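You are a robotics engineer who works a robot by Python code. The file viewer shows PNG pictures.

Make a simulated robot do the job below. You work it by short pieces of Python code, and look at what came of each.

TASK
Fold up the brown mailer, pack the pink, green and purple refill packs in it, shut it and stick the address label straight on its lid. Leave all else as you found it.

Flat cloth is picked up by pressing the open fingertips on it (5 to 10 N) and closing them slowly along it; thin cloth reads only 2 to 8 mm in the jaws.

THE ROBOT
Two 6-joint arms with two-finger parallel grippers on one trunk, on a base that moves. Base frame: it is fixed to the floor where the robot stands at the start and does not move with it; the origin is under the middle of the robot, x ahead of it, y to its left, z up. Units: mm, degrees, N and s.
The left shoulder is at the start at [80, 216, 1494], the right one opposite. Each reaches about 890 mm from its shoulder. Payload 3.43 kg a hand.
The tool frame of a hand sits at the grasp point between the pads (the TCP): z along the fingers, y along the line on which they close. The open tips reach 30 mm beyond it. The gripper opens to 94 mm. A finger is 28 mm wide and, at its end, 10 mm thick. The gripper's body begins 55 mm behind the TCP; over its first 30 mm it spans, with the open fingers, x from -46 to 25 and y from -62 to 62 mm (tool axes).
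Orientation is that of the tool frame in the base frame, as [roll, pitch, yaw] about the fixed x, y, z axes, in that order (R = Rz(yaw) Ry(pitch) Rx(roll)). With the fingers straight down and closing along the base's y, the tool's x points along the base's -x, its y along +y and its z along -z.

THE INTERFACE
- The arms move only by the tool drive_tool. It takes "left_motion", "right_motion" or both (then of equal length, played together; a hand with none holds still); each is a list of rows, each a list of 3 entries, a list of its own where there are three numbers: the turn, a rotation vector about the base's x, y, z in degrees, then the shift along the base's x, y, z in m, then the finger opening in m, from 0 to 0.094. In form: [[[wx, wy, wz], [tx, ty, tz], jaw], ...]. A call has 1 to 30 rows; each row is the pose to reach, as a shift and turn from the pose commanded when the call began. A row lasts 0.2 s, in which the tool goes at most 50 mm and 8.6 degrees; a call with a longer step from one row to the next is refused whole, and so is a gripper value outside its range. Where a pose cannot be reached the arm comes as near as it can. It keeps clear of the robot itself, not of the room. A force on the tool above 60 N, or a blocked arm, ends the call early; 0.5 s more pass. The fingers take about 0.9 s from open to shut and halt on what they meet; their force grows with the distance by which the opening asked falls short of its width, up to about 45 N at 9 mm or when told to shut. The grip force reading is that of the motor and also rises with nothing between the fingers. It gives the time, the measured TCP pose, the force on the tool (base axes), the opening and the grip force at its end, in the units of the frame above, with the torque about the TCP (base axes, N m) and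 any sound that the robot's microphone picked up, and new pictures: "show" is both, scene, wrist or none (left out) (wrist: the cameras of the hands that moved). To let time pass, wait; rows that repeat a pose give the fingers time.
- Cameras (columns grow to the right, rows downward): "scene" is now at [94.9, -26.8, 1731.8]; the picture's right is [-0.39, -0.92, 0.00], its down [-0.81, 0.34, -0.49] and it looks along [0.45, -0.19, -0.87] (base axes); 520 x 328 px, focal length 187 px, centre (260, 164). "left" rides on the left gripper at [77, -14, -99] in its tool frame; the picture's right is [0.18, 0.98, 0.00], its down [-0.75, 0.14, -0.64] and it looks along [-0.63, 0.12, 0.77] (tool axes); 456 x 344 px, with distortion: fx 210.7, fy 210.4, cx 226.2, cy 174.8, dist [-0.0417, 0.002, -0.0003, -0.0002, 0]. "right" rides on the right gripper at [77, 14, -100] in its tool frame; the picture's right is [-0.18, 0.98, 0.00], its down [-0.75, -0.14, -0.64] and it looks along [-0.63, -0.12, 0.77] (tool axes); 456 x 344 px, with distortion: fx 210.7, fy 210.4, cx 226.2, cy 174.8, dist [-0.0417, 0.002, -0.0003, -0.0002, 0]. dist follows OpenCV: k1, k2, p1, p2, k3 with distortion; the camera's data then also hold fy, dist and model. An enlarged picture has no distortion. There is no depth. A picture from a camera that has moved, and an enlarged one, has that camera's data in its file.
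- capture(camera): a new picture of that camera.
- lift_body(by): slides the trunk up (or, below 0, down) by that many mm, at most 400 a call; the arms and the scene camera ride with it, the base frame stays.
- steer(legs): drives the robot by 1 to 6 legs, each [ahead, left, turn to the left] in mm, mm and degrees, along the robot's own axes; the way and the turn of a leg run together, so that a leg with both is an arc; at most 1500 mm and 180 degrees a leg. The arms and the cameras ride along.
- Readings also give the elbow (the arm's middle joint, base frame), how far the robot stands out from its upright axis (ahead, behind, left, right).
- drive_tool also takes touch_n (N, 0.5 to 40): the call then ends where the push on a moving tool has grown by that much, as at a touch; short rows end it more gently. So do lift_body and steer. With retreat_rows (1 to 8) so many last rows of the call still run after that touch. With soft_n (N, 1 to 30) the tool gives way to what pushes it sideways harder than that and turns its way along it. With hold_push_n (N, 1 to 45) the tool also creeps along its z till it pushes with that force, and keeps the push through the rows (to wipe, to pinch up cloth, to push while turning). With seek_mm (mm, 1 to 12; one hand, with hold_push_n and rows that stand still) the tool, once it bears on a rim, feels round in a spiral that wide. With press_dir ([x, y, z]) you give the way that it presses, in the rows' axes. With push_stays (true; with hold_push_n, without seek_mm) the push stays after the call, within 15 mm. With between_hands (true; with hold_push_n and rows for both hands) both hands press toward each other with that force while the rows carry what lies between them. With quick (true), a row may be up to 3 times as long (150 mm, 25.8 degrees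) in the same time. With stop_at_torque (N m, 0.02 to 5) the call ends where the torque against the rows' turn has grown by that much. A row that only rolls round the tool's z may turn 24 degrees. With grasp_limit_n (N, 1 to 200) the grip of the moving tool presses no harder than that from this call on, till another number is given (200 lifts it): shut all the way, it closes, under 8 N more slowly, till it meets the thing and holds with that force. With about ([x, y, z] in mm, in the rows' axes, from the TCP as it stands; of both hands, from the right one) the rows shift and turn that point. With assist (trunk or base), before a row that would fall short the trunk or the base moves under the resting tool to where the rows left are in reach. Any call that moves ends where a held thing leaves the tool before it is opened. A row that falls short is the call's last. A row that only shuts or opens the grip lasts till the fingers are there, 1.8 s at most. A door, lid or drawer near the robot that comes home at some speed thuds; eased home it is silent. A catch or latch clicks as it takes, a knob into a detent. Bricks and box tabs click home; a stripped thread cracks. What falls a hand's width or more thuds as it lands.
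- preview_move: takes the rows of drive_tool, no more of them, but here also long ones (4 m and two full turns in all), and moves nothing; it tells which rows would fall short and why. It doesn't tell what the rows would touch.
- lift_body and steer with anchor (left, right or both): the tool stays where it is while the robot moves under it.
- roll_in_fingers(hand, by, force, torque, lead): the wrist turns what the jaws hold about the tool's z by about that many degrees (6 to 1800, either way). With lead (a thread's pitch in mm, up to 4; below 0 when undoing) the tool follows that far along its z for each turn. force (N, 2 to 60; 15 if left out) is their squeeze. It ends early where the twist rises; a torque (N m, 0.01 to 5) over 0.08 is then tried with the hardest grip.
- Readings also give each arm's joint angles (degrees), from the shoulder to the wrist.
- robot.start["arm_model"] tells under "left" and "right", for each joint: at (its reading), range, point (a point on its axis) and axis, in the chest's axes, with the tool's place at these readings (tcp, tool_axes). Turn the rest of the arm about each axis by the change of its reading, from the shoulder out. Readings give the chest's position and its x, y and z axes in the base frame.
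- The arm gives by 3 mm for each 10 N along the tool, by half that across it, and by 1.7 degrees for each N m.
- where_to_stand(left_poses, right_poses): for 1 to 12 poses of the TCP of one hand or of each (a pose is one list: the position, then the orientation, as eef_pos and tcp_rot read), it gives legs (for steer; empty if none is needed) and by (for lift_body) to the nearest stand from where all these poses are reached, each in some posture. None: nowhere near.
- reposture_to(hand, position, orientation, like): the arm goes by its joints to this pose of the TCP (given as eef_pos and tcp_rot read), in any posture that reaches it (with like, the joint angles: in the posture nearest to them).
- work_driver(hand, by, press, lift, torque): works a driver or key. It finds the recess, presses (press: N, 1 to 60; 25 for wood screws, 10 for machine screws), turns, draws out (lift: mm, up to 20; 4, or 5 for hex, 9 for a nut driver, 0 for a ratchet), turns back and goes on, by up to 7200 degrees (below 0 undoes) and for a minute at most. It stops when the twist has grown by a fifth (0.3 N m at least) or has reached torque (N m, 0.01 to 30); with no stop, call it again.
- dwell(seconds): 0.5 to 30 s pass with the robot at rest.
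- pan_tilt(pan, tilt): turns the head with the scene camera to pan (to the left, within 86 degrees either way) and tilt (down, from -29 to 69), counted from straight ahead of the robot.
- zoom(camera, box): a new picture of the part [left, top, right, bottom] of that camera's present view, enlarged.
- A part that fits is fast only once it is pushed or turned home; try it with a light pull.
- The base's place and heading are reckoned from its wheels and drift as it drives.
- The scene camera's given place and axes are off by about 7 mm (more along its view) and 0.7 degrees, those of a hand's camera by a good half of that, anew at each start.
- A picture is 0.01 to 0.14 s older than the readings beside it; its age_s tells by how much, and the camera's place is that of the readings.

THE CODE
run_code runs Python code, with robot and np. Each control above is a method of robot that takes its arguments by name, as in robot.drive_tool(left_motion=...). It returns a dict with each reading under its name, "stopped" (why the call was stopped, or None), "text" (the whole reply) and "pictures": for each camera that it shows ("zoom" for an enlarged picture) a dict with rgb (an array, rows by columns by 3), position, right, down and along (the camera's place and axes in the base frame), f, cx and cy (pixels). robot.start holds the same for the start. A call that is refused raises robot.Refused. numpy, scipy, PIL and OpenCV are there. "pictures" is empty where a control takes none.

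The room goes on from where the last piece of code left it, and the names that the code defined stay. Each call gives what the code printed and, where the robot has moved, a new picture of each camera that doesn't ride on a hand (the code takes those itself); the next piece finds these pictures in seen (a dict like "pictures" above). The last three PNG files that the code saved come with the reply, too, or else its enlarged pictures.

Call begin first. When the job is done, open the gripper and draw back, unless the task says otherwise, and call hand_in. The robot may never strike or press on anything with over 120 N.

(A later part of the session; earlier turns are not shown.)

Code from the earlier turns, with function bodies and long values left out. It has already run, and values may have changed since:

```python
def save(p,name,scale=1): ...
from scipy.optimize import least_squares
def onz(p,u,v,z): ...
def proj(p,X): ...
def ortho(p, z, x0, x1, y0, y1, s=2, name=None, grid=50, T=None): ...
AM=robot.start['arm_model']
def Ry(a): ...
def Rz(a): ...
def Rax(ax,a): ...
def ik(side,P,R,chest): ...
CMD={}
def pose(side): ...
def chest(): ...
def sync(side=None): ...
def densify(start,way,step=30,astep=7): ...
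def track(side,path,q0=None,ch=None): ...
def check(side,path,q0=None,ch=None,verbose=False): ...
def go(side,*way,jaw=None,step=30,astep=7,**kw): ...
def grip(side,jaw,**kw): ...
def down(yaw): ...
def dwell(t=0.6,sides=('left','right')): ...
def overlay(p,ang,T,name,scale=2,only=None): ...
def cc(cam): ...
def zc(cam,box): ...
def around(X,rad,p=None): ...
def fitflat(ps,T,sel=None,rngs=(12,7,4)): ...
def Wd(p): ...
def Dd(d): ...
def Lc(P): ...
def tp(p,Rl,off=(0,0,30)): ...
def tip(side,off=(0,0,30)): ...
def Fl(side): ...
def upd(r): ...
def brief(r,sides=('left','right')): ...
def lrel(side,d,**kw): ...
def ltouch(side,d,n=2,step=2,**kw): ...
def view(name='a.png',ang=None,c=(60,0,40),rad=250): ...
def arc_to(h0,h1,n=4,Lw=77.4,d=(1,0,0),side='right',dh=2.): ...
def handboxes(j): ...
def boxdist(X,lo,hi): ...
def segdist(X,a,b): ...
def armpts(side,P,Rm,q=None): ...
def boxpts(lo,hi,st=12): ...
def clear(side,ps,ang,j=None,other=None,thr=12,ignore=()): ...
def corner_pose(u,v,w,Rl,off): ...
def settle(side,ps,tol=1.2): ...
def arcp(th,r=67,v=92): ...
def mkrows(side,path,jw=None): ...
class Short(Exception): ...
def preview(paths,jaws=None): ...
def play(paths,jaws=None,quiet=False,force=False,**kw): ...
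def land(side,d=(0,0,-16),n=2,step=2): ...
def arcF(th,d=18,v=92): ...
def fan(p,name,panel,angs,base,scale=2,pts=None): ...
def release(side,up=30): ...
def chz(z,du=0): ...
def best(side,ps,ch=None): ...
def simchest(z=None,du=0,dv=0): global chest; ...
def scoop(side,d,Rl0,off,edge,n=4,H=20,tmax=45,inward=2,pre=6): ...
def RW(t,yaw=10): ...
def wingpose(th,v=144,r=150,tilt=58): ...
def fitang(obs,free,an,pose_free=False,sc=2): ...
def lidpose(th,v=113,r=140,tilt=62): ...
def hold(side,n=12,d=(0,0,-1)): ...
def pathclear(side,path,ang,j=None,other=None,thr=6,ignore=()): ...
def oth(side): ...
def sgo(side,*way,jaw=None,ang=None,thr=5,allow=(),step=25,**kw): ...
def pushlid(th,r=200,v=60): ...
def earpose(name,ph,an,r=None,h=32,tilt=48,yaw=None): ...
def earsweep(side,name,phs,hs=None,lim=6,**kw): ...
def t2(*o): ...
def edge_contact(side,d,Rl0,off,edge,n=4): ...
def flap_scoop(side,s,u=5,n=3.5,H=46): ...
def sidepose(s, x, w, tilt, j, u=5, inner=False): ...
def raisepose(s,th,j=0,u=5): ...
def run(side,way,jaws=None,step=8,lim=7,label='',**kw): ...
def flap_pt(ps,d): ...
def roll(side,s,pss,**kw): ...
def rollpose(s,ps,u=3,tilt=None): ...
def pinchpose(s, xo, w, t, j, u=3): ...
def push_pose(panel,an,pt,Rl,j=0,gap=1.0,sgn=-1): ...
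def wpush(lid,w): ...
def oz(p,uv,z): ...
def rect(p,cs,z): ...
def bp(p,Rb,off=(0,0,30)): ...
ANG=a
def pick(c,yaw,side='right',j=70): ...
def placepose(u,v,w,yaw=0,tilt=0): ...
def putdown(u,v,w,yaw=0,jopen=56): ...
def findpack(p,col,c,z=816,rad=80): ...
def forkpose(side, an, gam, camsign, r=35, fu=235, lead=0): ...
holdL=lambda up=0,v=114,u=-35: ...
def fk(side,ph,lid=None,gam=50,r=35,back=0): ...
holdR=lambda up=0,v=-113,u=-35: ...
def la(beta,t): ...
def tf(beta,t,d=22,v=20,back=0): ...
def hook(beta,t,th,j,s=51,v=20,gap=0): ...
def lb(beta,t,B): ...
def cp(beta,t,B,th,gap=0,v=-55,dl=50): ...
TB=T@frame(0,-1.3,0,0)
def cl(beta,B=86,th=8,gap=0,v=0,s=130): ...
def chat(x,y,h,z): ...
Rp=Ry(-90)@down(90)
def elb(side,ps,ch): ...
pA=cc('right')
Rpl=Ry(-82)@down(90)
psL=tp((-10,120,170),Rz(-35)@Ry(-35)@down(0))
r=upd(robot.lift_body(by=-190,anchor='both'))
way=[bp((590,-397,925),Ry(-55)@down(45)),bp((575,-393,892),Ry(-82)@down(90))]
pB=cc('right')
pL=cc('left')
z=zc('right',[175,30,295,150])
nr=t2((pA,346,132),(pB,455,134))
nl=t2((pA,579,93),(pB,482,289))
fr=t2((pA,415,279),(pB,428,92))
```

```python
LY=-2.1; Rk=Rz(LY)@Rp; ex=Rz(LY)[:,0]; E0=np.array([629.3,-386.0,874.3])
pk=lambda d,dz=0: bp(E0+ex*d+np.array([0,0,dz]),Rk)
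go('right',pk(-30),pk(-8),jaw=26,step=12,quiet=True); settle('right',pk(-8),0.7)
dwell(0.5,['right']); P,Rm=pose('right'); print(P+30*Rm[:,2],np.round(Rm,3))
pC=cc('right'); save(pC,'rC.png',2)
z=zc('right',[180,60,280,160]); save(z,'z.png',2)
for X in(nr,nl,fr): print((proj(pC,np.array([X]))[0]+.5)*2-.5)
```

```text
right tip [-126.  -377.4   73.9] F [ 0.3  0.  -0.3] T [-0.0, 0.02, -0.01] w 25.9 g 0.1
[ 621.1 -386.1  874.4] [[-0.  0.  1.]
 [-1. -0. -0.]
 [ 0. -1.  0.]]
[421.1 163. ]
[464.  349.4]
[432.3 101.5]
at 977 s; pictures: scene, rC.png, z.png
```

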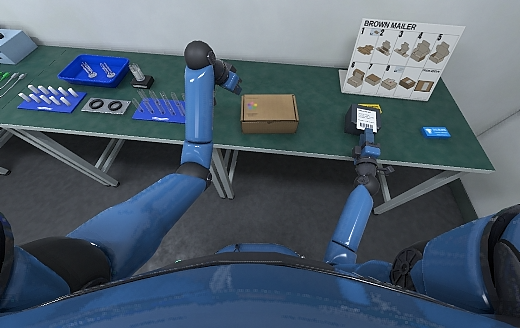

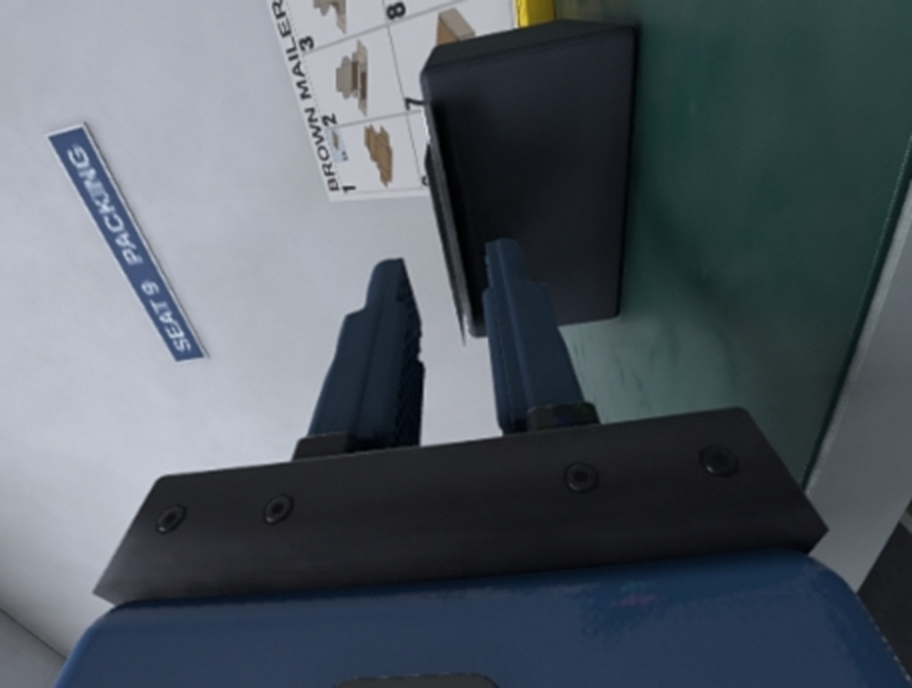

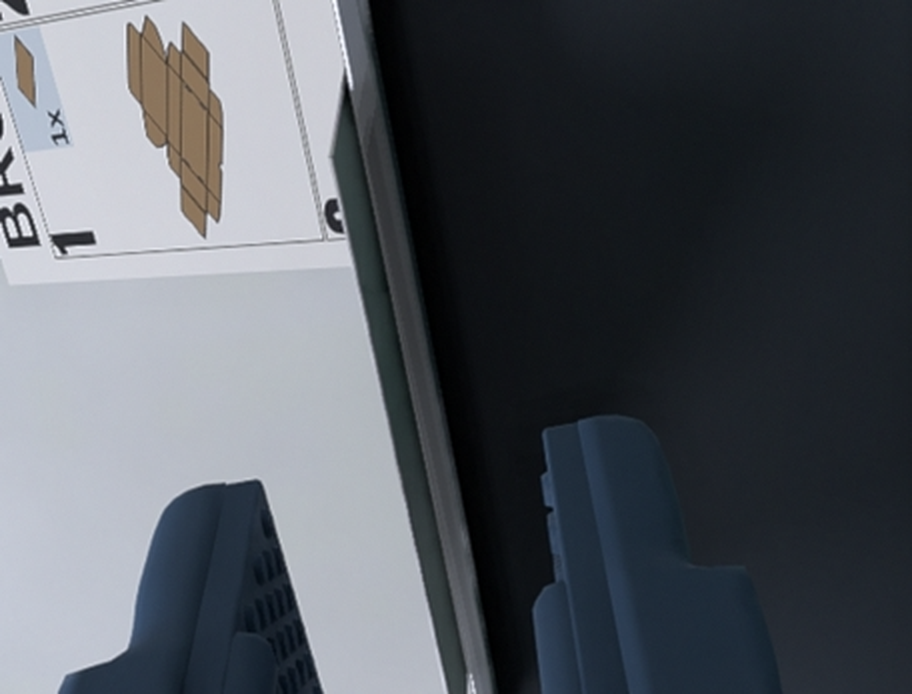

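```python
go('right',pk(17,-0.3),step=6,quiet=True); settle('right',pk(17,-0.3),0.7)
dwell(0.5,['right'])
grip('right',12,quiet=True)
grip('right',0,grasp_limit_n=30)
dwell(0.6,['right'])
pC=cc('right'); save(pC,'rC.png',2)
z=around(np.array([680,-388,874.]),110); save(z,'s.png',2)
```

```text
right tip [-101.8 -384.6   72.8] F [0.2 0.  0.1] T [0.0, -0.02, 0.0] w 25.9 g 0.2
  right tip [-101.9 -383.9   75.4] F [ 0.1 -0.   1.9] T [-0.01, -0.1, -0.02] w 0.2 g 3.2
  right tip [-101.9 -383.8   75.5] F [-0.1  0.3  4.8] T [-0.02, -0.07, 0.0] w 0.2 g 2.9
at 983 s; pictures: scene, rC.png, s.png
```

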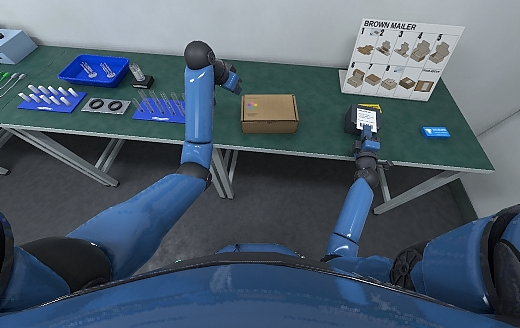

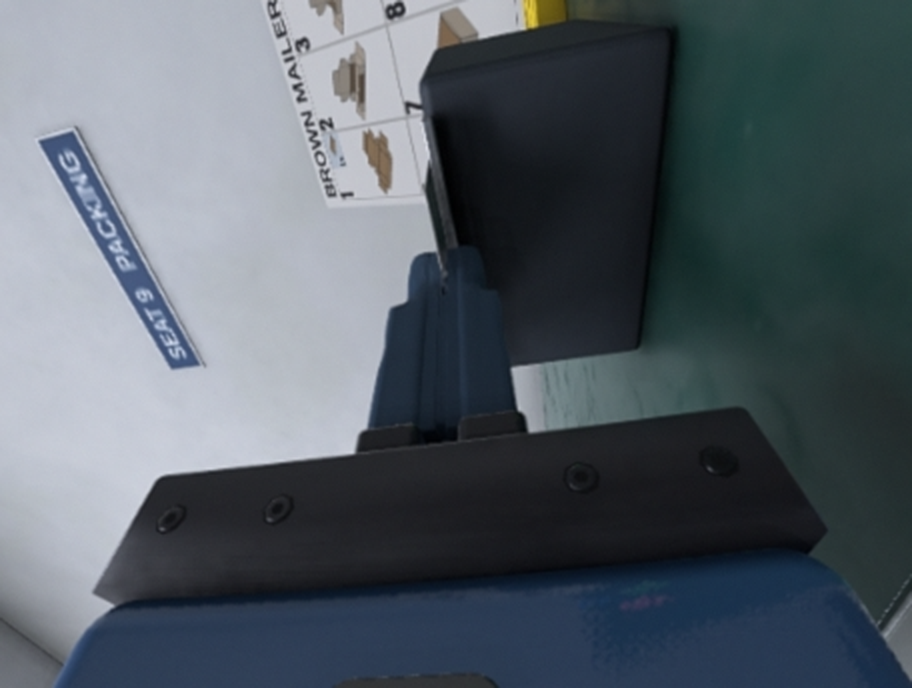

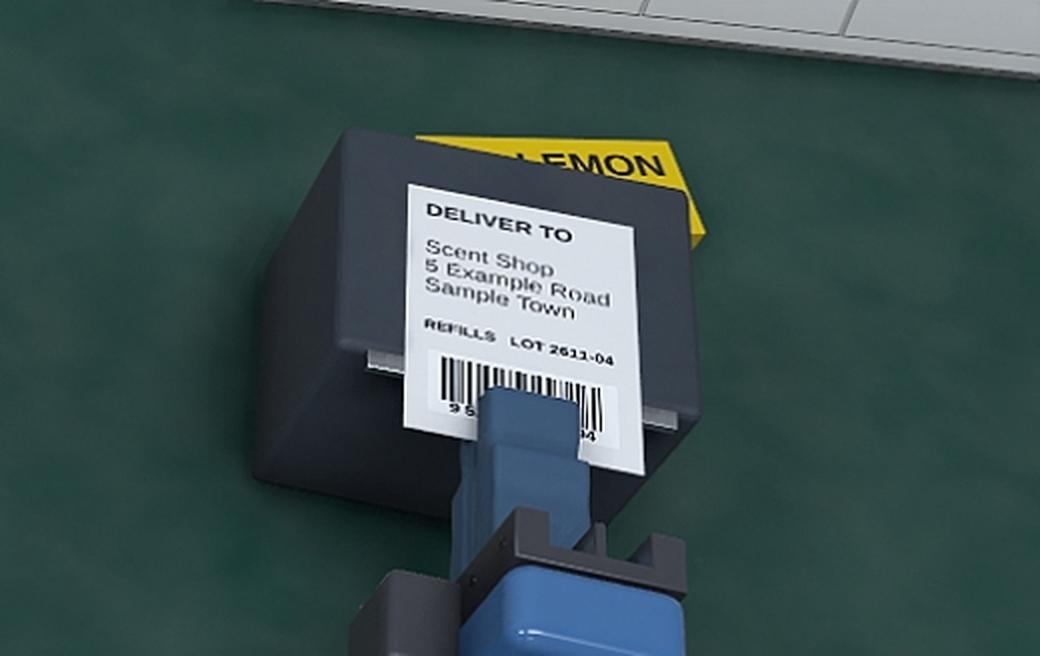

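```python
sync('right'); print(CMD['right'][0])
r=upd(robot.drive_tool(right_motion=[[[0,0,0],[0,0,0.0015],0.0]]*3,grasp_limit_n=200)); sync('right'); brief(r,['right'])
dwell(0.6,['right'])
pC=cc('right'); z=zc('right',[190,70,260,160]); save(z,'z.png',2)
```

```text
[ 616.1 -385.3  875.8]
  right tip [-101.9 -383.9   75.5] F [-0.4 -0.2  2.7] T [-0.01, -0.06, -0.02] w 0.2 g 2.6
  right tip [-101.9 -383.9   75.5] F [-0.5  0.1  2.6] T [0.03, -0.07, -0.01] w 0.2 g 3.5
at 984 s; pictures: scene, z.png
```

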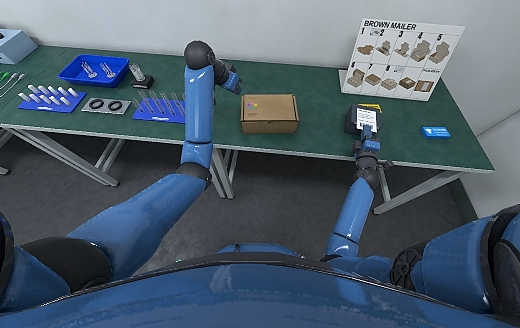

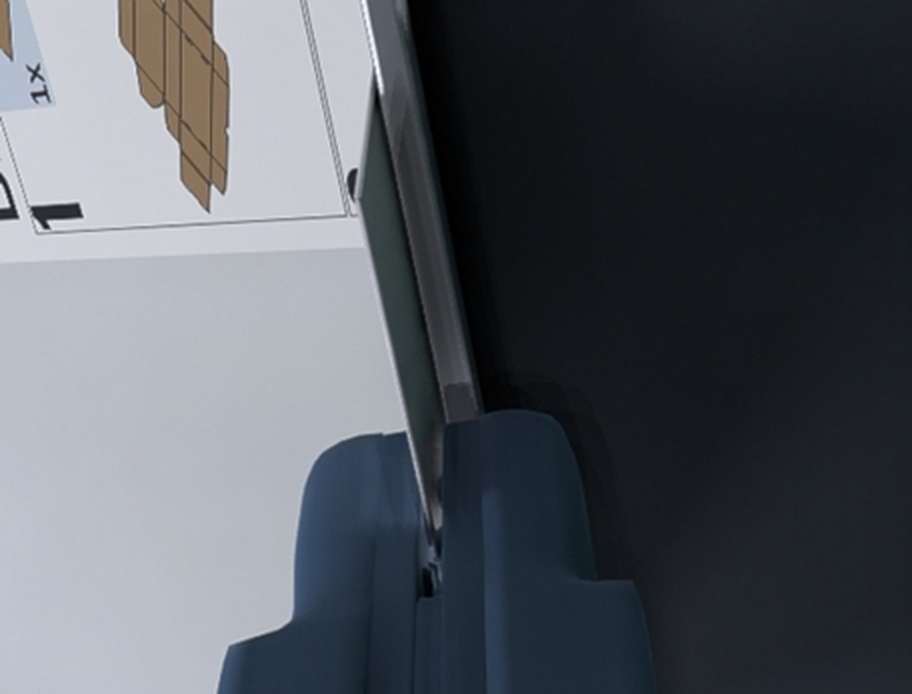

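```python
grip('right',10,quiet=True); dwell(0.5,['right'])
settle('right',pk(17,1.5),0.6); dwell(0.5,['right'])
grip('right',0)
dwell(0.8,['right'])
z=zc('right',[190,70,260,160]); save(z,'z.png',2)
```

```text
right tip [-100.9 -383.9   74. ] F [-0.1 -0.   0.2] T [-0.02, -0.03, -0.04] w 10.2 g 0.1
  right tip [-102.  -383.3   76.1] F [-0.1 -0.   0.2] T [0.01, -0.0, 0.01] w 10.2 g 0.1
  right tip [-101.9 -383.3   76.6] F [-0.1  0.2 -0.4] T [0.0, 0.0, 0.02] w 0.0 g 39.3
  right tip [-101.8 -383.3   76.4] F [ 0.  -0.   0.2] T [0.03, 0.02, 0.01] w 0.0 g 39.0
at 988 s; pictures: scene, z.png
```

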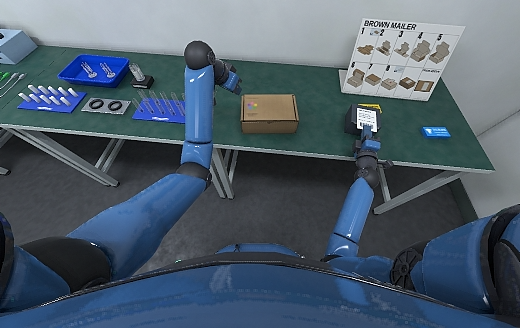

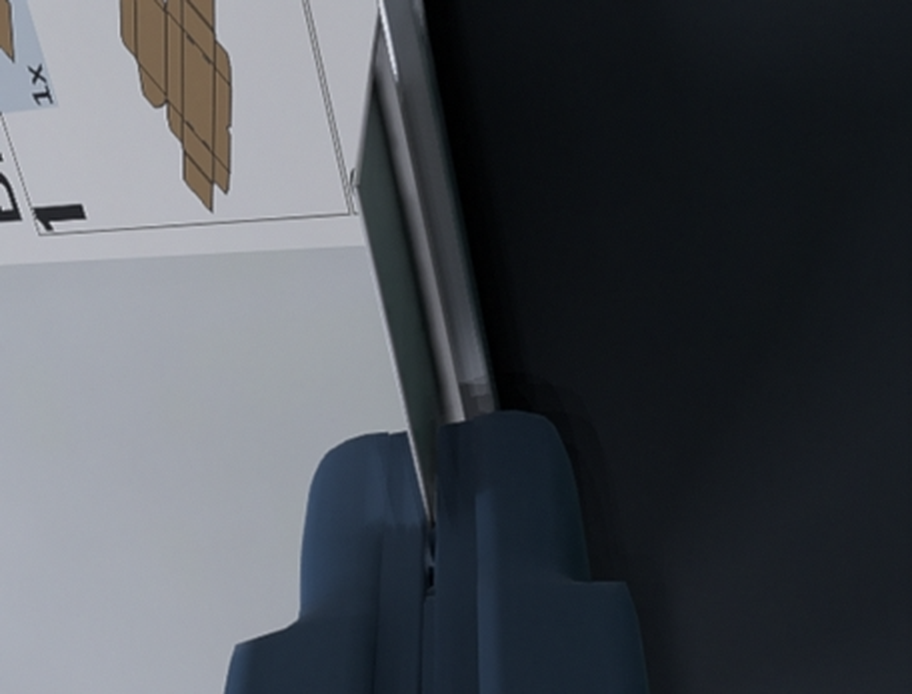

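```python
run('right',[pk(16,5),pk(14,11)],step=2,lim=6,label='lift ')
pC=cc('right'); save(pC,'r0.png',2)
run('right',[pk(0,30),pk(-25,45)],step=8,lim=6,label='up ')
pC=cc('right'); save(pC,'r.png',2)
z=around(np.array([660,-388,900.]),120); save(z,'s.png',2); zS=z
```

```text
lift   right tip [-105.5 -383.5   87.7] F [ 0.1 -0.2 -0.1] T [-0.01, 0.01, -0.05] w 0.0 g 39.2
up   right tip [-142.6 -372.3  118.9] F [ 0.1  0.1 -0.3] T [0.0, -0.03, 0.03] w 0.0 g 38.9
at 993 s; pictures: scene, r0.png, r.png, s.png
```

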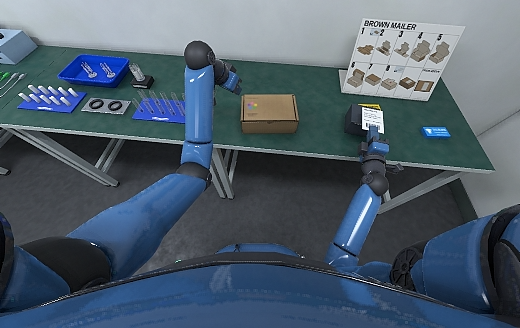

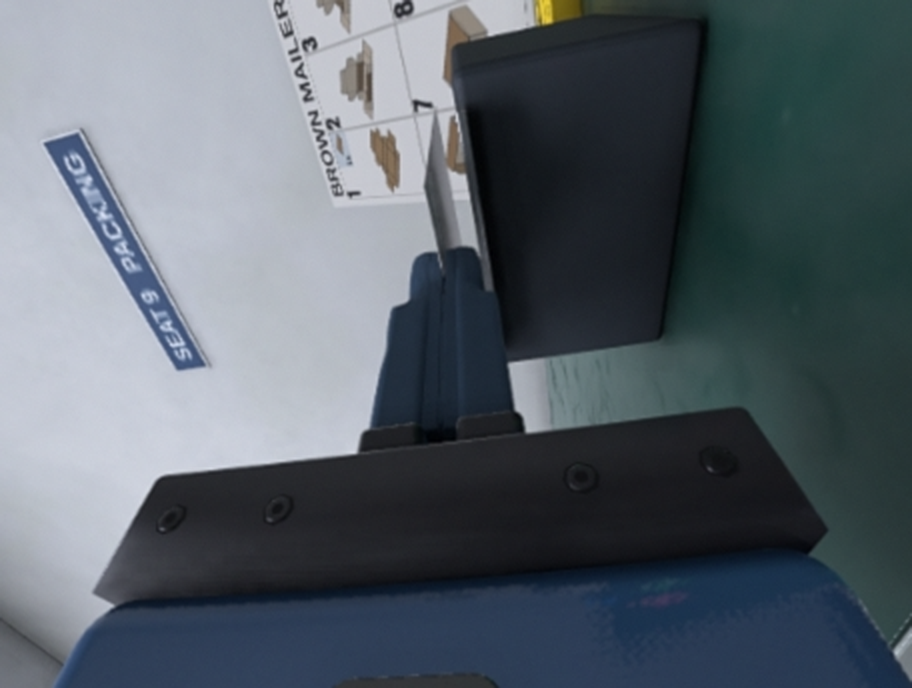

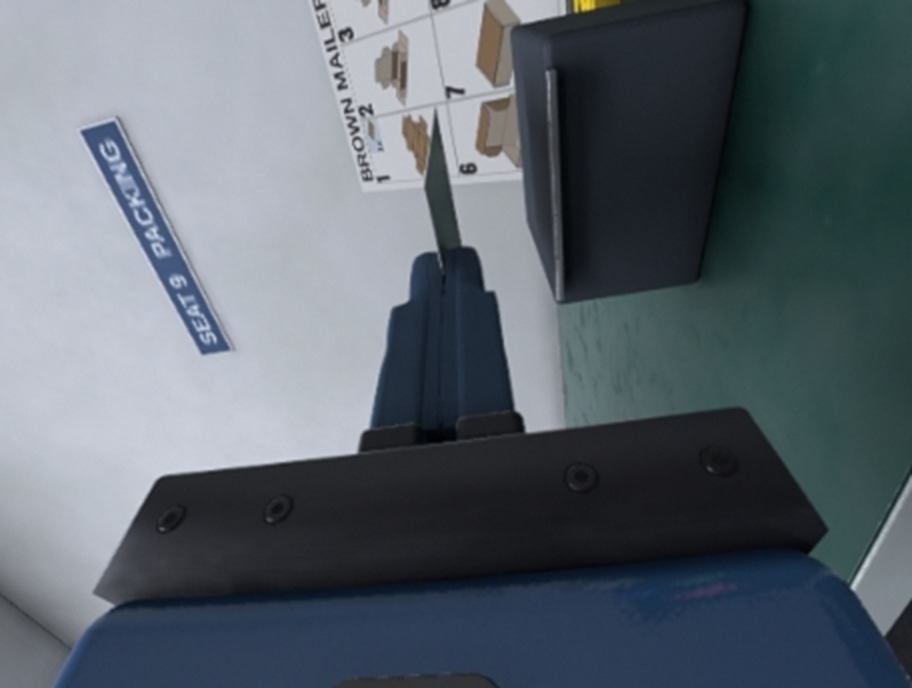

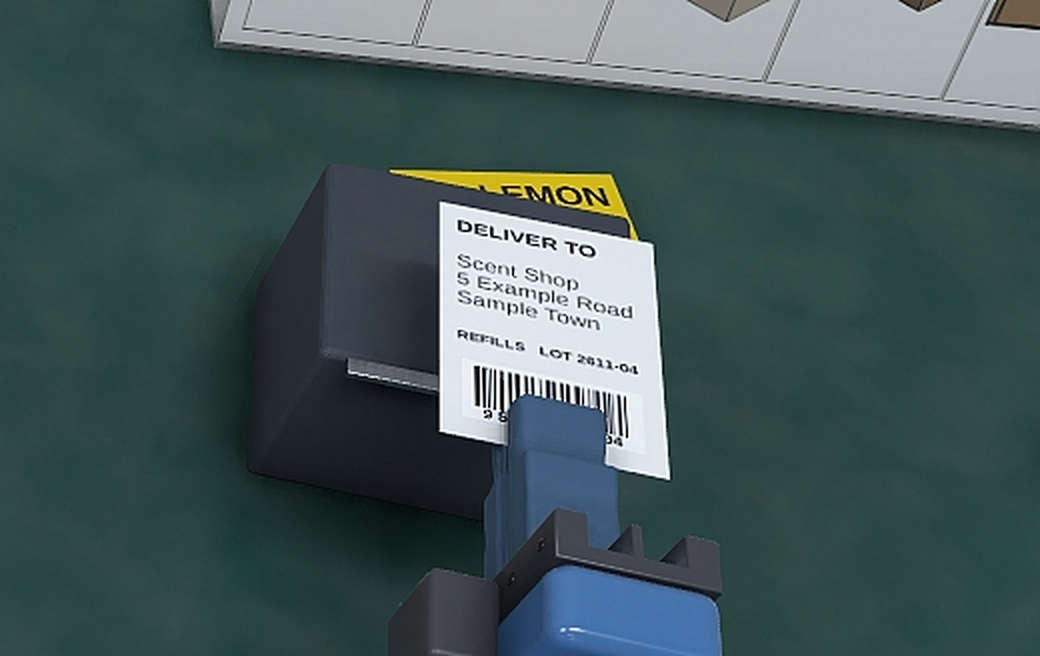

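```python
P,Rm=pose('right')
LW,LL=75.0,114.0
def labpts(x,P,Rm,LW=75.0,LL=114.0):
    # x: near-edge centre (tool x,y,z), yaw about tool y, pitch about tool x ; order: nl,nr,fr,fl  (tool x = right)
    Rl=Rax([0,1,0],x[3]+1e-9)@Rax([1,0,0],x[4]+1e-9)
    c=np.array([[-LW/2,0,0],[LW/2,0,0],[LW/2,0,LL],[-LW/2,0,LL]])@Rl.T+np.array(x[:3])
    return c@Rm.T+P
ob=[(zS,(440,431),0),(zS,(670,480),1),(zS,(653,243),2),(zS,(440,202),3),(pC,(424,186),1),(pC,(436,108),2)]
def res(x):
    X=labpts([x[0],0,x[1],x[2],x[3]],P,Rm,x[4],x[5]); out=[]
    for p,uv,i in ob:
        d=(proj(p,X[i:i+1]+(np.array(x[6:9]) if p is zS else 0))[0]+.5)*2-.5-np.array(uv); out+=list(d*(0.4 if p is zS else 1))
    return np.r_[out,np.array(x[6:9])/1.5]
s=least_squares(res,[0,13,0,0,75,114,0,0,0]); print(np.round(s.x,2),np.round(s.fun,1))
LX=[s.x[0],0,s.x[1],s.x[2],s.x[3]]
def lp(uf,v,w,tilt,yaw=0):
    # tool pose that puts the label's far-edge centre at local (uf,v,w), pitched down by tilt
    Rt=TB[:3,:3]@Rz(yaw)@Ry(-(90-tilt))@down(90)
    Rl=Rax([0,1,0],LX[3]+1e-9)@Rax([1,0,0],LX[4]+1e-9); Rm=Rt@Rl.T
    far=Rl@np.array([0,0,LL])+np.array(LX[:3]); return (Wd((uf,v,w))-Rm@far,Rm)
way=[bp((560,-385,925),Rk),tp((-110,-200,135),Rpl),lp(55,-19.5,120,8.5),lp(63,-19.5,100,8.5)]
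path=densify(CMD['right'],way,25,7); print(check('right',path),pathclear('right',path,ANG,0,oth('right'),15),preview({'right':path[:30]},{}))
```

```text
[  2.6  13.5  -1.   -0.   75.7 112.8  -2.6  -0.   -2.5] [ 0.8 -0.3  1.  -1.4 -0.8  0.  -0.9  0.4 -1.5  0.8 -0.8 -0.7 -1.7 -0.  -1.7]
(np.float64(19.811361662070695), np.float64(8.080007317871729)) {} every row is in reach
at 993 s; pictures: scene
```

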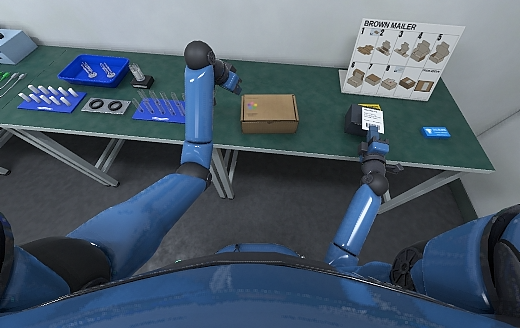

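```python
RL=Rz(-55)@Ry(-30)@down(0)
psV=tp((50,10,175),RL)
print(best('left',psV),best('left',tp((50,-19,82),RL)))
sgo('left',psV,quiet=True); dwell(0.5,['left'])
pL=cc('left'); save(pL,'l0.png',2); overlay(pL,ANG,TB,'l.png',only=['lid','F','sL','sR'])
zB=around(Wd((0,0,80)),135); overlay(zB,ANG,TB,'s.png',only=['lid','F','sL','sR'])
```

```text
(20, [-15, 58, 0, 61, 19, -95, -34]) (33, [-17, 54, 0, 52, 18, -82, -36])
  left tip [ 52.1  10.1 173.1] F [ 0.   0.3 -0.1] T [0.0, -0.04, 0.0] w 0.0 g 32.0
at 996 s; pictures: scene, l0.png, l.png, s.png
```

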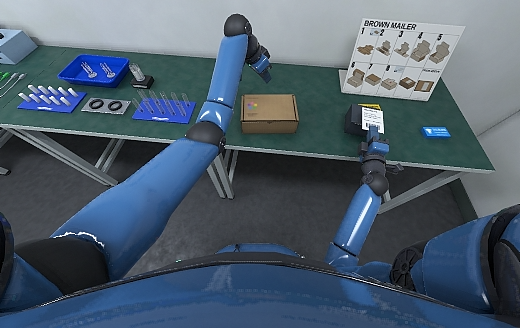

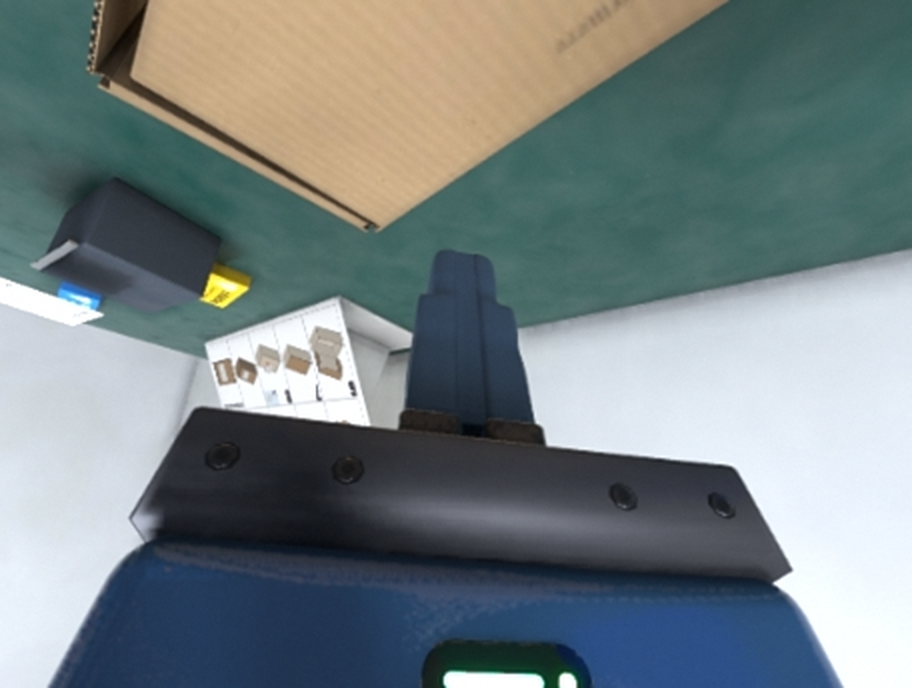

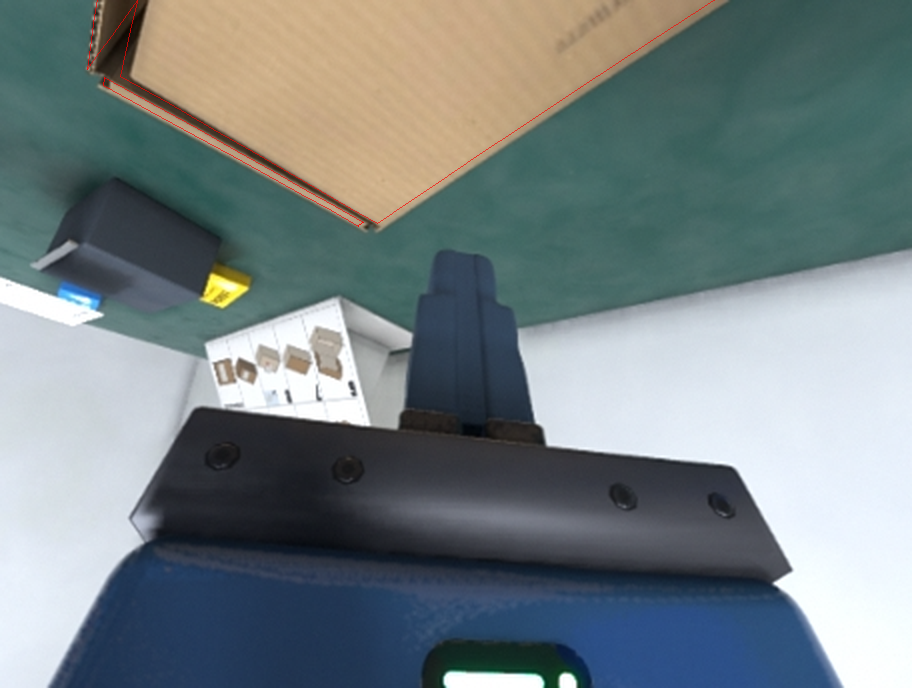

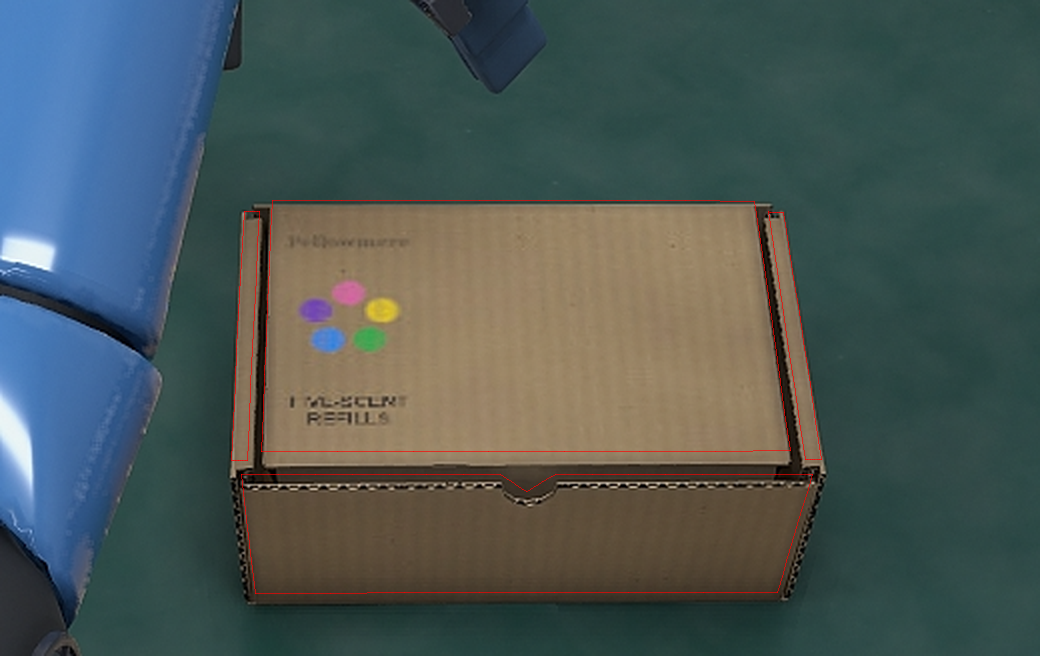

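```python
RL2=lambda a=180,tl=30: Rz(-55)@Ry(-tl)@down(a)
for sg in(1,-1):
    way=[tp((20,30,185),RL2(sg*60)),tp((-5,40,190),RL2(sg*120)),tp((-25,45,190),RL2(sg*179.9))]
    path=densify(CMD['left'],way,25,7); c=check('left',path); print(sg,c)
    if c[0]>3 and c[1]<30: wayL=way
sgo('left',*wayL,quiet=True); dwell(0.5,['left'])
pL=cc('left'); overlay(pL,ANG,TB,'l0.png',only=['lid','F','sL','sR']); pL0=pL
way=[bp((560,-385,925),Rk),tp((-110,-200,135),Rpl),lp(55,-19.5,120,8.5),lp(63,-19.5,98,8.5)]
sgo('right',*way,quiet=True,step=20); dwell(0.6)
pL=cc('left'); save(pL,'l.png',2)
zB=around(Wd((0,0,80)),135); save(zB,'s.png',2)
```

```text
1 (np.float64(4.567458006913711), np.float64(6.861661011113085))
-1 (np.float64(-4.800212680115067), np.float64(353.4728006753296))
  left tip [-24.9  44.  189.1] F [-0.1 -0.1 -0.3] T [-0.01, -0.01, 0.0] w 0.0 g 31.7
  left tip [-24.9  44.1 189.1] F [0.1 0.3 0. ] T [0.0, 0.01, 0.0] w 0.0 g 32.9
  right tip [-32.5 -17.9 113.7] F [-0.2  0.1 -0. ] T [0.02, 0.0, -0.04] w 0.0 g 39.1
at 1008 s; pictures: scene, l0.png, l.png, s.png
```

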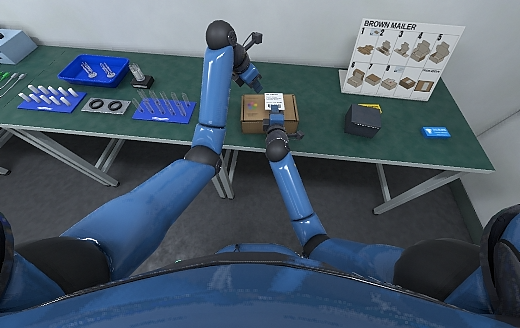

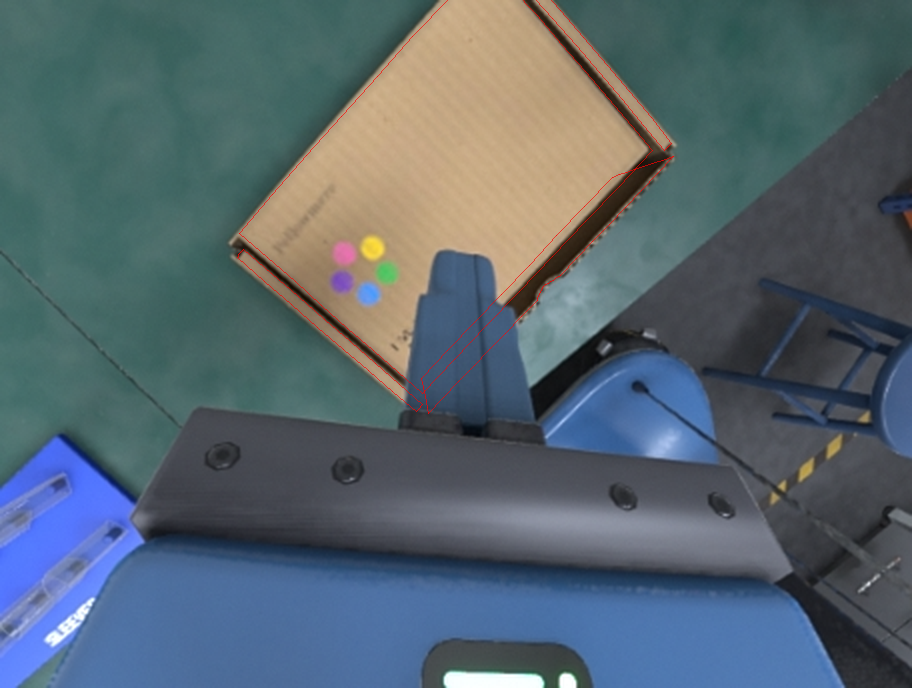

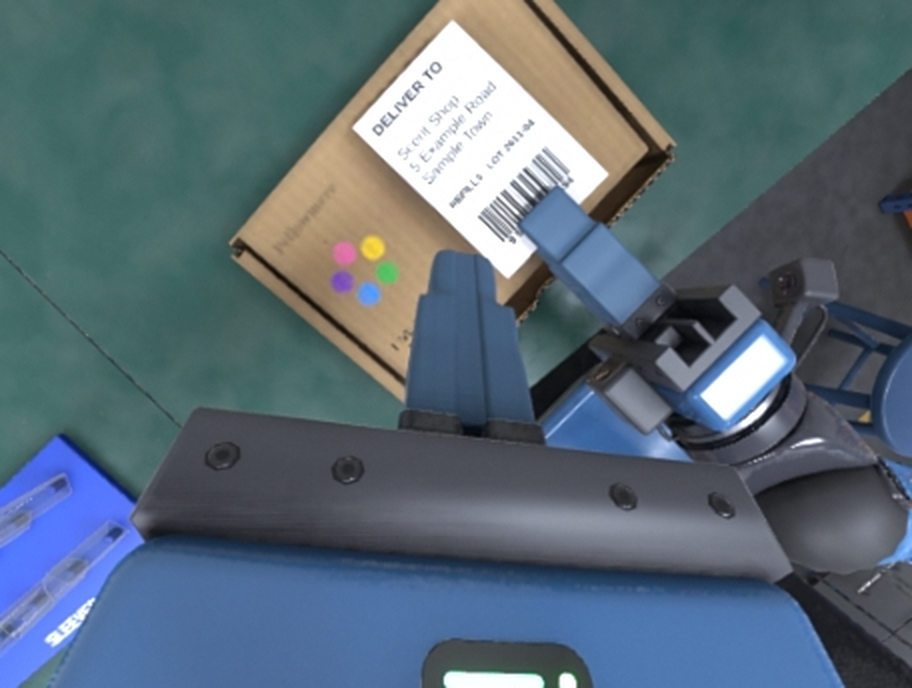

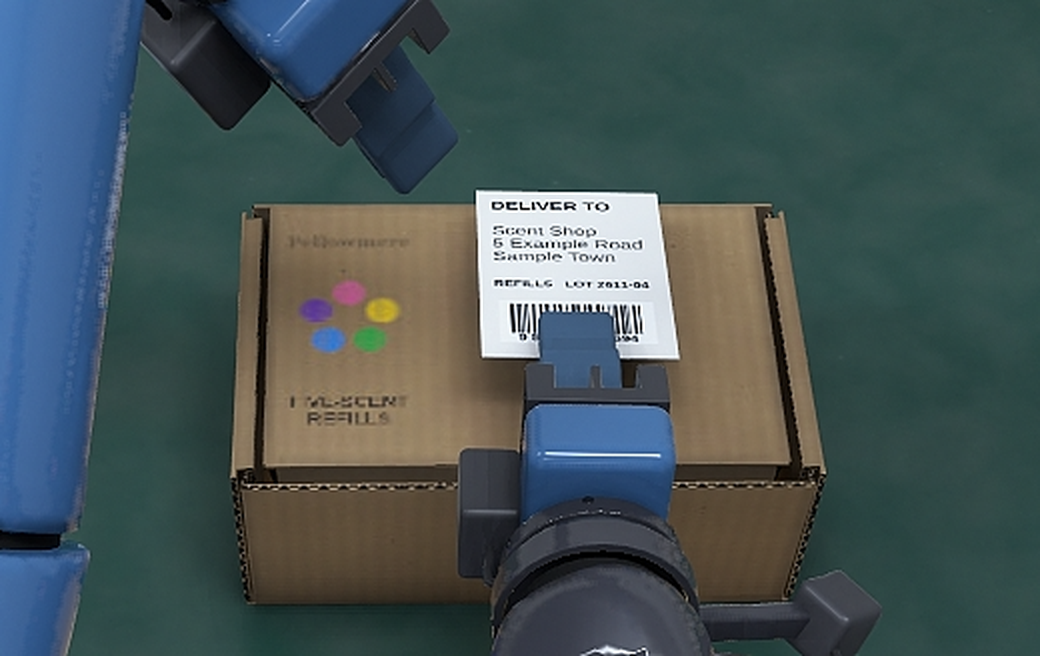

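```python
def onw(p,u,v,w): return Lc(onz(p,(u+.5)/2-.5,(v+.5)/2-.5,TB[2,3]+w))
P,Rm=pose('right'); LP=np.array([Lc(x) for x in labpts(LX,P,Rm)]); print('model',LP)
mL=np.array([onw(pL,*uv,LP[i][2]) for i,uv in enumerate([(508,278),(608,174),(453,20),(353,127)])]); print('left cam',mL)
mS=np.array([onw(zB,*uv,LP[i][2]) for i,uv in enumerate([(482,358),(680,359),(658,193),(476,190)])]); print('scene',mS)
def yawof(m): 
    a=(m[2]+m[3]-m[0]-m[1]); b=(m[0]+m[3]-m[1]-m[2]); return np.degrees(np.arctan2(a[1],a[0])),np.degrees(np.arctan2(-b[0],b[1])),m.mean(0)
print(yawof(mL),yawof(mS))
print('lid scene',[onw(zB,*uv,w) for uv,w in[((263,464),77),((790,462),77),((756,206),79),((271,207),79)]])
print('lid left',[onw(pL,*uv,w) for uv,w in[((648,150),77),((505,300),77),((524,2),79),((238,235),79),((438,2),79),((404,381),77)]])
ortho(pL0,TB[2,3]+78.5,-100,100,-130,130,s=4,name='o.png',grid=20,T=TB)
```

```text
model [[-48.9  17.2 116.2]
 [-48.8 -57.8 115.9]
 [ 64.  -57.6  99.4]
 [ 63.9  17.4  99.7]]
left cam [[-48.3  19.3 116.2]
 [-49.  -56.4 115.9]
 [ 63.4 -57.9  99.4]
 [ 64.4  17.8  99.7]]
scene [[-54.6  18.8 116.2]
 [-54.8 -56.8 115.9]
 [ 58.6 -58.5  99.4]
 [ 59.9  17.7  99.7]]
(np.float64(-0.7630277356286355), np.float64(-0.6688388631710805), array([  7.6, -19.3, 107.8])) (np.float64(-0.7011137242427499), np.float64(-0.5502287343017283), array([  2.3, -19.7, 107.8]))
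lid scene [array([-71.6, 103.9,  77. ]), array([ -70.7, -104. ,   77. ]), array([  75.3, -104.5,   79. ]), array([ 74.2, 104.9,  79. ])]
lid left [array([ -63.9, -103.1,   77. ]), array([-63.5,  24.9,  77. ]), array([  48.1, -103.4,   79. ]), array([ 79.1, 105.9,  79. ]), array([ 81.8, -67.7,  79. ]), array([-52. , 106.7,  77. ])]
at 1008 s; pictures: o.png
```

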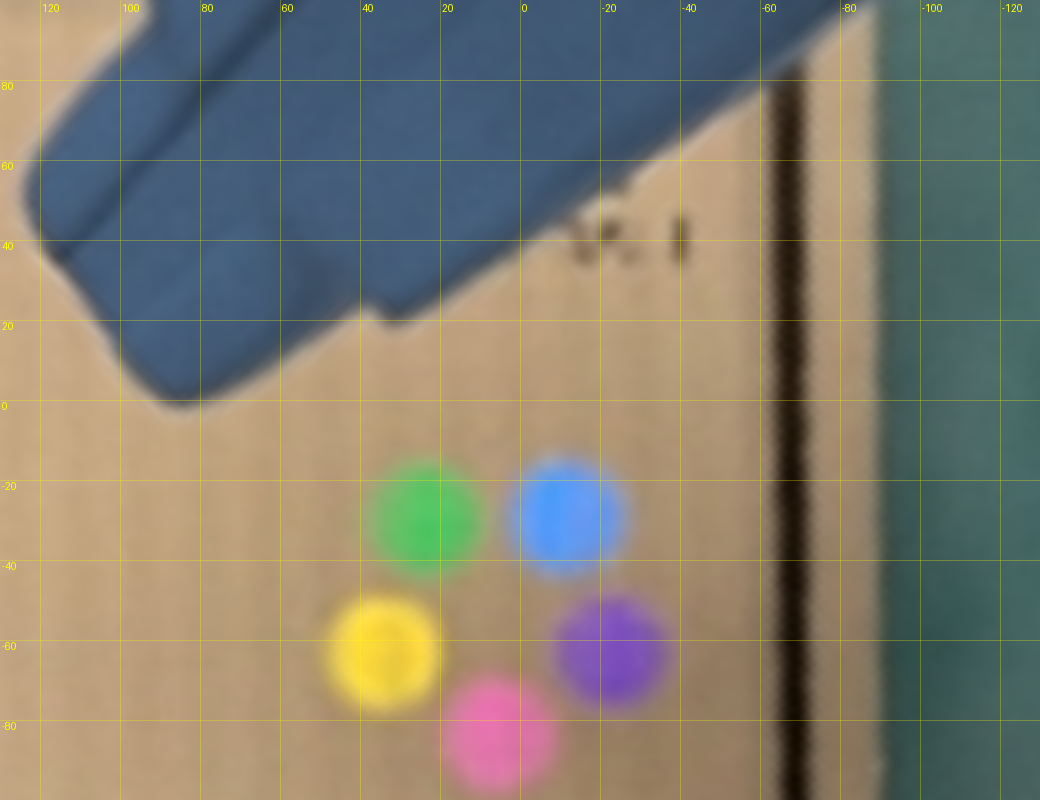

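```python
tg=lambda w,u=64,v=-18.8: lp(u,v,w,8.5,0.7)
go('right',tg(92),tg(85),step=4,quiet=True); settle('right',tg(85),0.7); dwell(0.5,['right'])
P,Rm=pose('right'); LP=np.array([Lc(x) for x in labpts(LX,P,Rm)]); print('model',LP,yawof(LP))
pL=cc('left'); save(pL,'l.png',2); zB=around(Wd((0,0,80)),135); save(zB,'s.png',2)
z=zc('right',[180,20,300,140]); save(z,'r.png',2)
```

```text
right tip [-33.1 -19.   99.4] F [-0.4  0.1 -0.3] T [-0.02, 0.05, -0.03] w 0.0 g 38.9
model [[-50.1  15.8 101.9]
 [-48.8 -59.2 101.7]
 [ 63.9 -57.2  85. ]
 [ 62.7  17.8  85.2]] (np.float64(0.9800167908270558), np.float64(0.9590050560166594), array([  6.9, -20.7,  93.5]))
at 1011 s; pictures: scene, l.png, s.png, r.png
```

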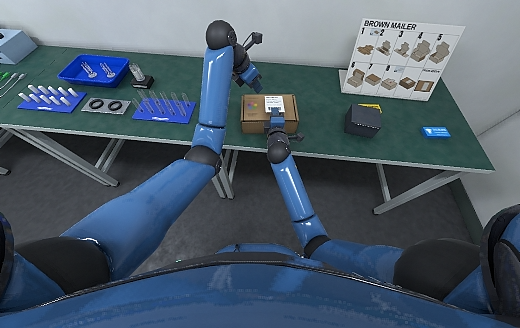

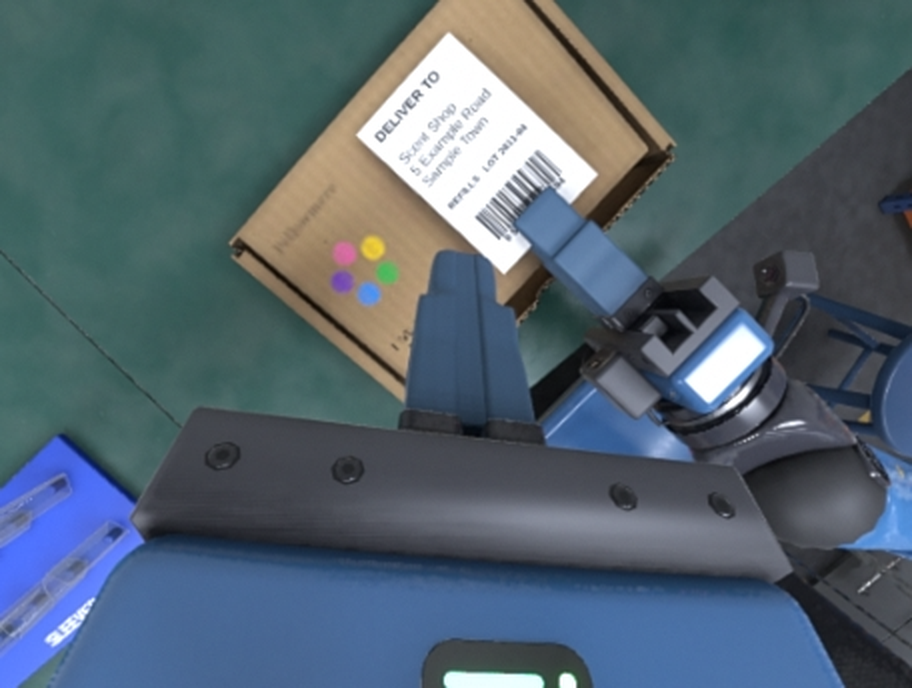

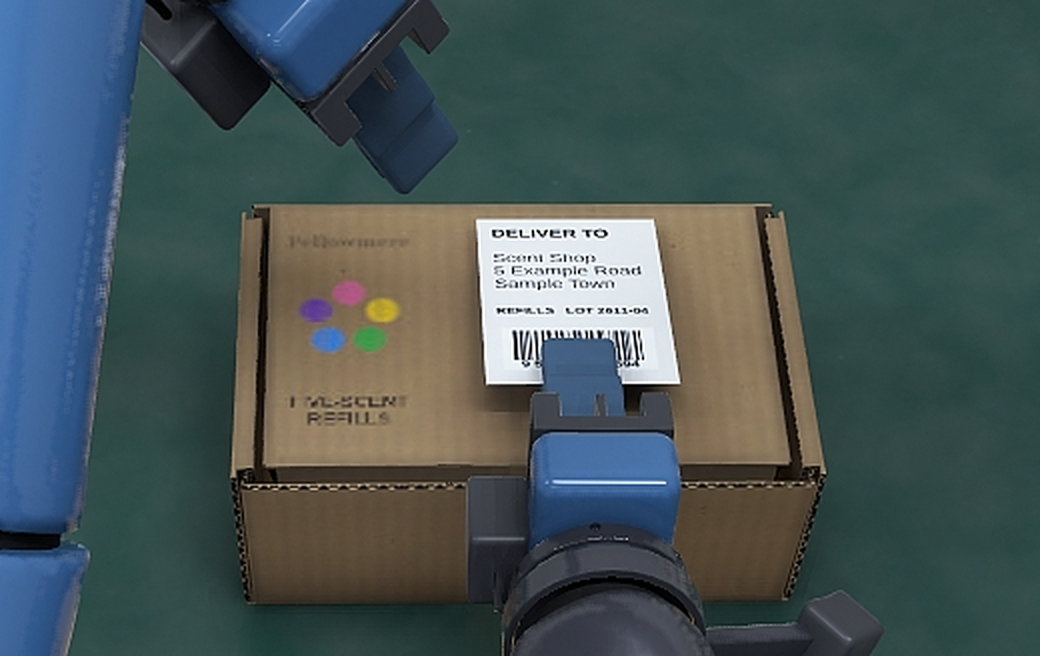

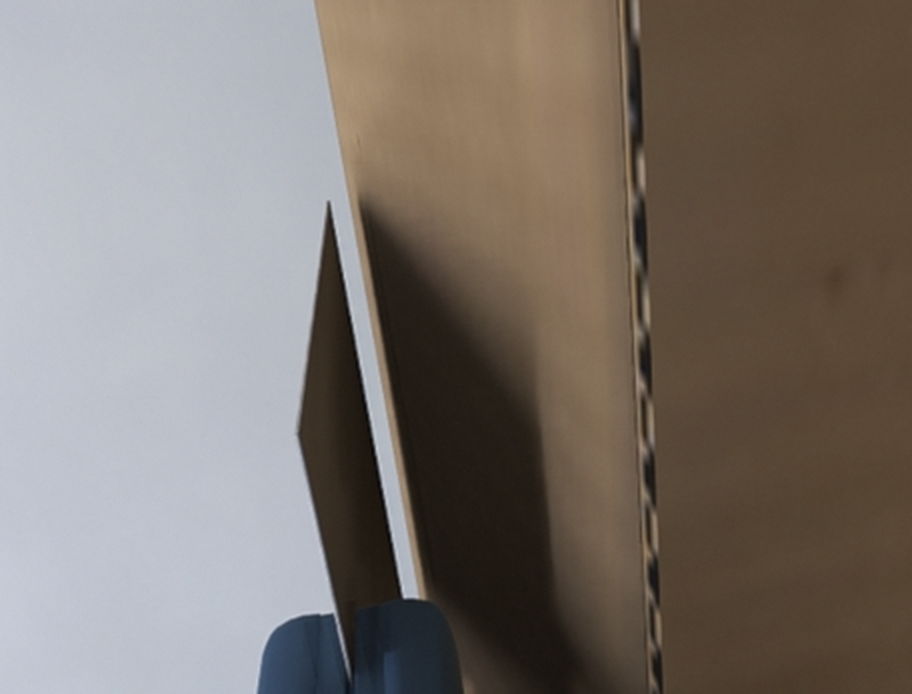

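```python
mL=np.array([onw(pL,*uv,LP[i][2]) for i,uv in enumerate([(505,273),(596,174),(448,33),(358,135)])])
mS=np.array([onw(zB,*uv,LP[i][2]) for i,uv in enumerate([(485,384),(680,384),(653,219),(476,219)])])
print(yawof(mL),'lid: centre (8.6,1.5) yaw -0.1'); print(yawof(mS),'lid: centre (1.8,0) yaw 0.15')
go('right',lp(65,-17.8,83.5,8.5,0.5),step=2,quiet=True); dwell(0.5,['right'])
r=ltouch('right',(0,0,-6.5),0.9,0.8)
dwell(0.8,['right'])
P,Rm=pose('right'); LP=np.array([Lc(x) for x in labpts(LX,P,Rm)]); print('model',LP,yawof(LP))
z=zc('right',[180,20,300,140]); save(z,'r.png',2); zB=around(Wd((0,0,80)),135); save(zB,'s.png',2)
```

```text
(np.float64(0.3039446191907066), np.float64(0.7450306105202212), array([  8.8, -20.5,  93.5])) lid: centre (8.6,1.5) yaw -0.1
(np.float64(0.17893390563267741), np.float64(0.2155235582692048), array([  2.9, -20.6,  93.5])) lid: centre (1.8,0) yaw 0.15
  right tip [-31.  -17.   98.4] F [ 0.4 -0.  -0.2] T [0.02, 0.01, 0.01] w 0.0 g 39.0
  right tip [-31.7 -16.3  93.6] F [ 0.  -0.6  0.4] T [0.0, -0.12, 0.02] w 0.0 g 39.2
  STOPPED: stopped in row 8 (right hand): the force on the tool changed by as much as was asked; the commanded pose now l
  right tip [-31.7 -16.3  93.9] F [-0.1 -0.2  1. ] T [-0.0, -0.14, 0.0] w 0.0 g 39.5
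model [[-48.6  18.6  96.4]
 [-47.2 -56.4  96.2]
 [ 65.5 -54.3  79.3]
 [ 64.1  20.7  79.5]] (np.float64(1.080272131268984), np.float64(1.0587562362265248), array([  8.4, -17.9,  87.8]))
at 1015 s; pictures: scene, r.png, s.png
```

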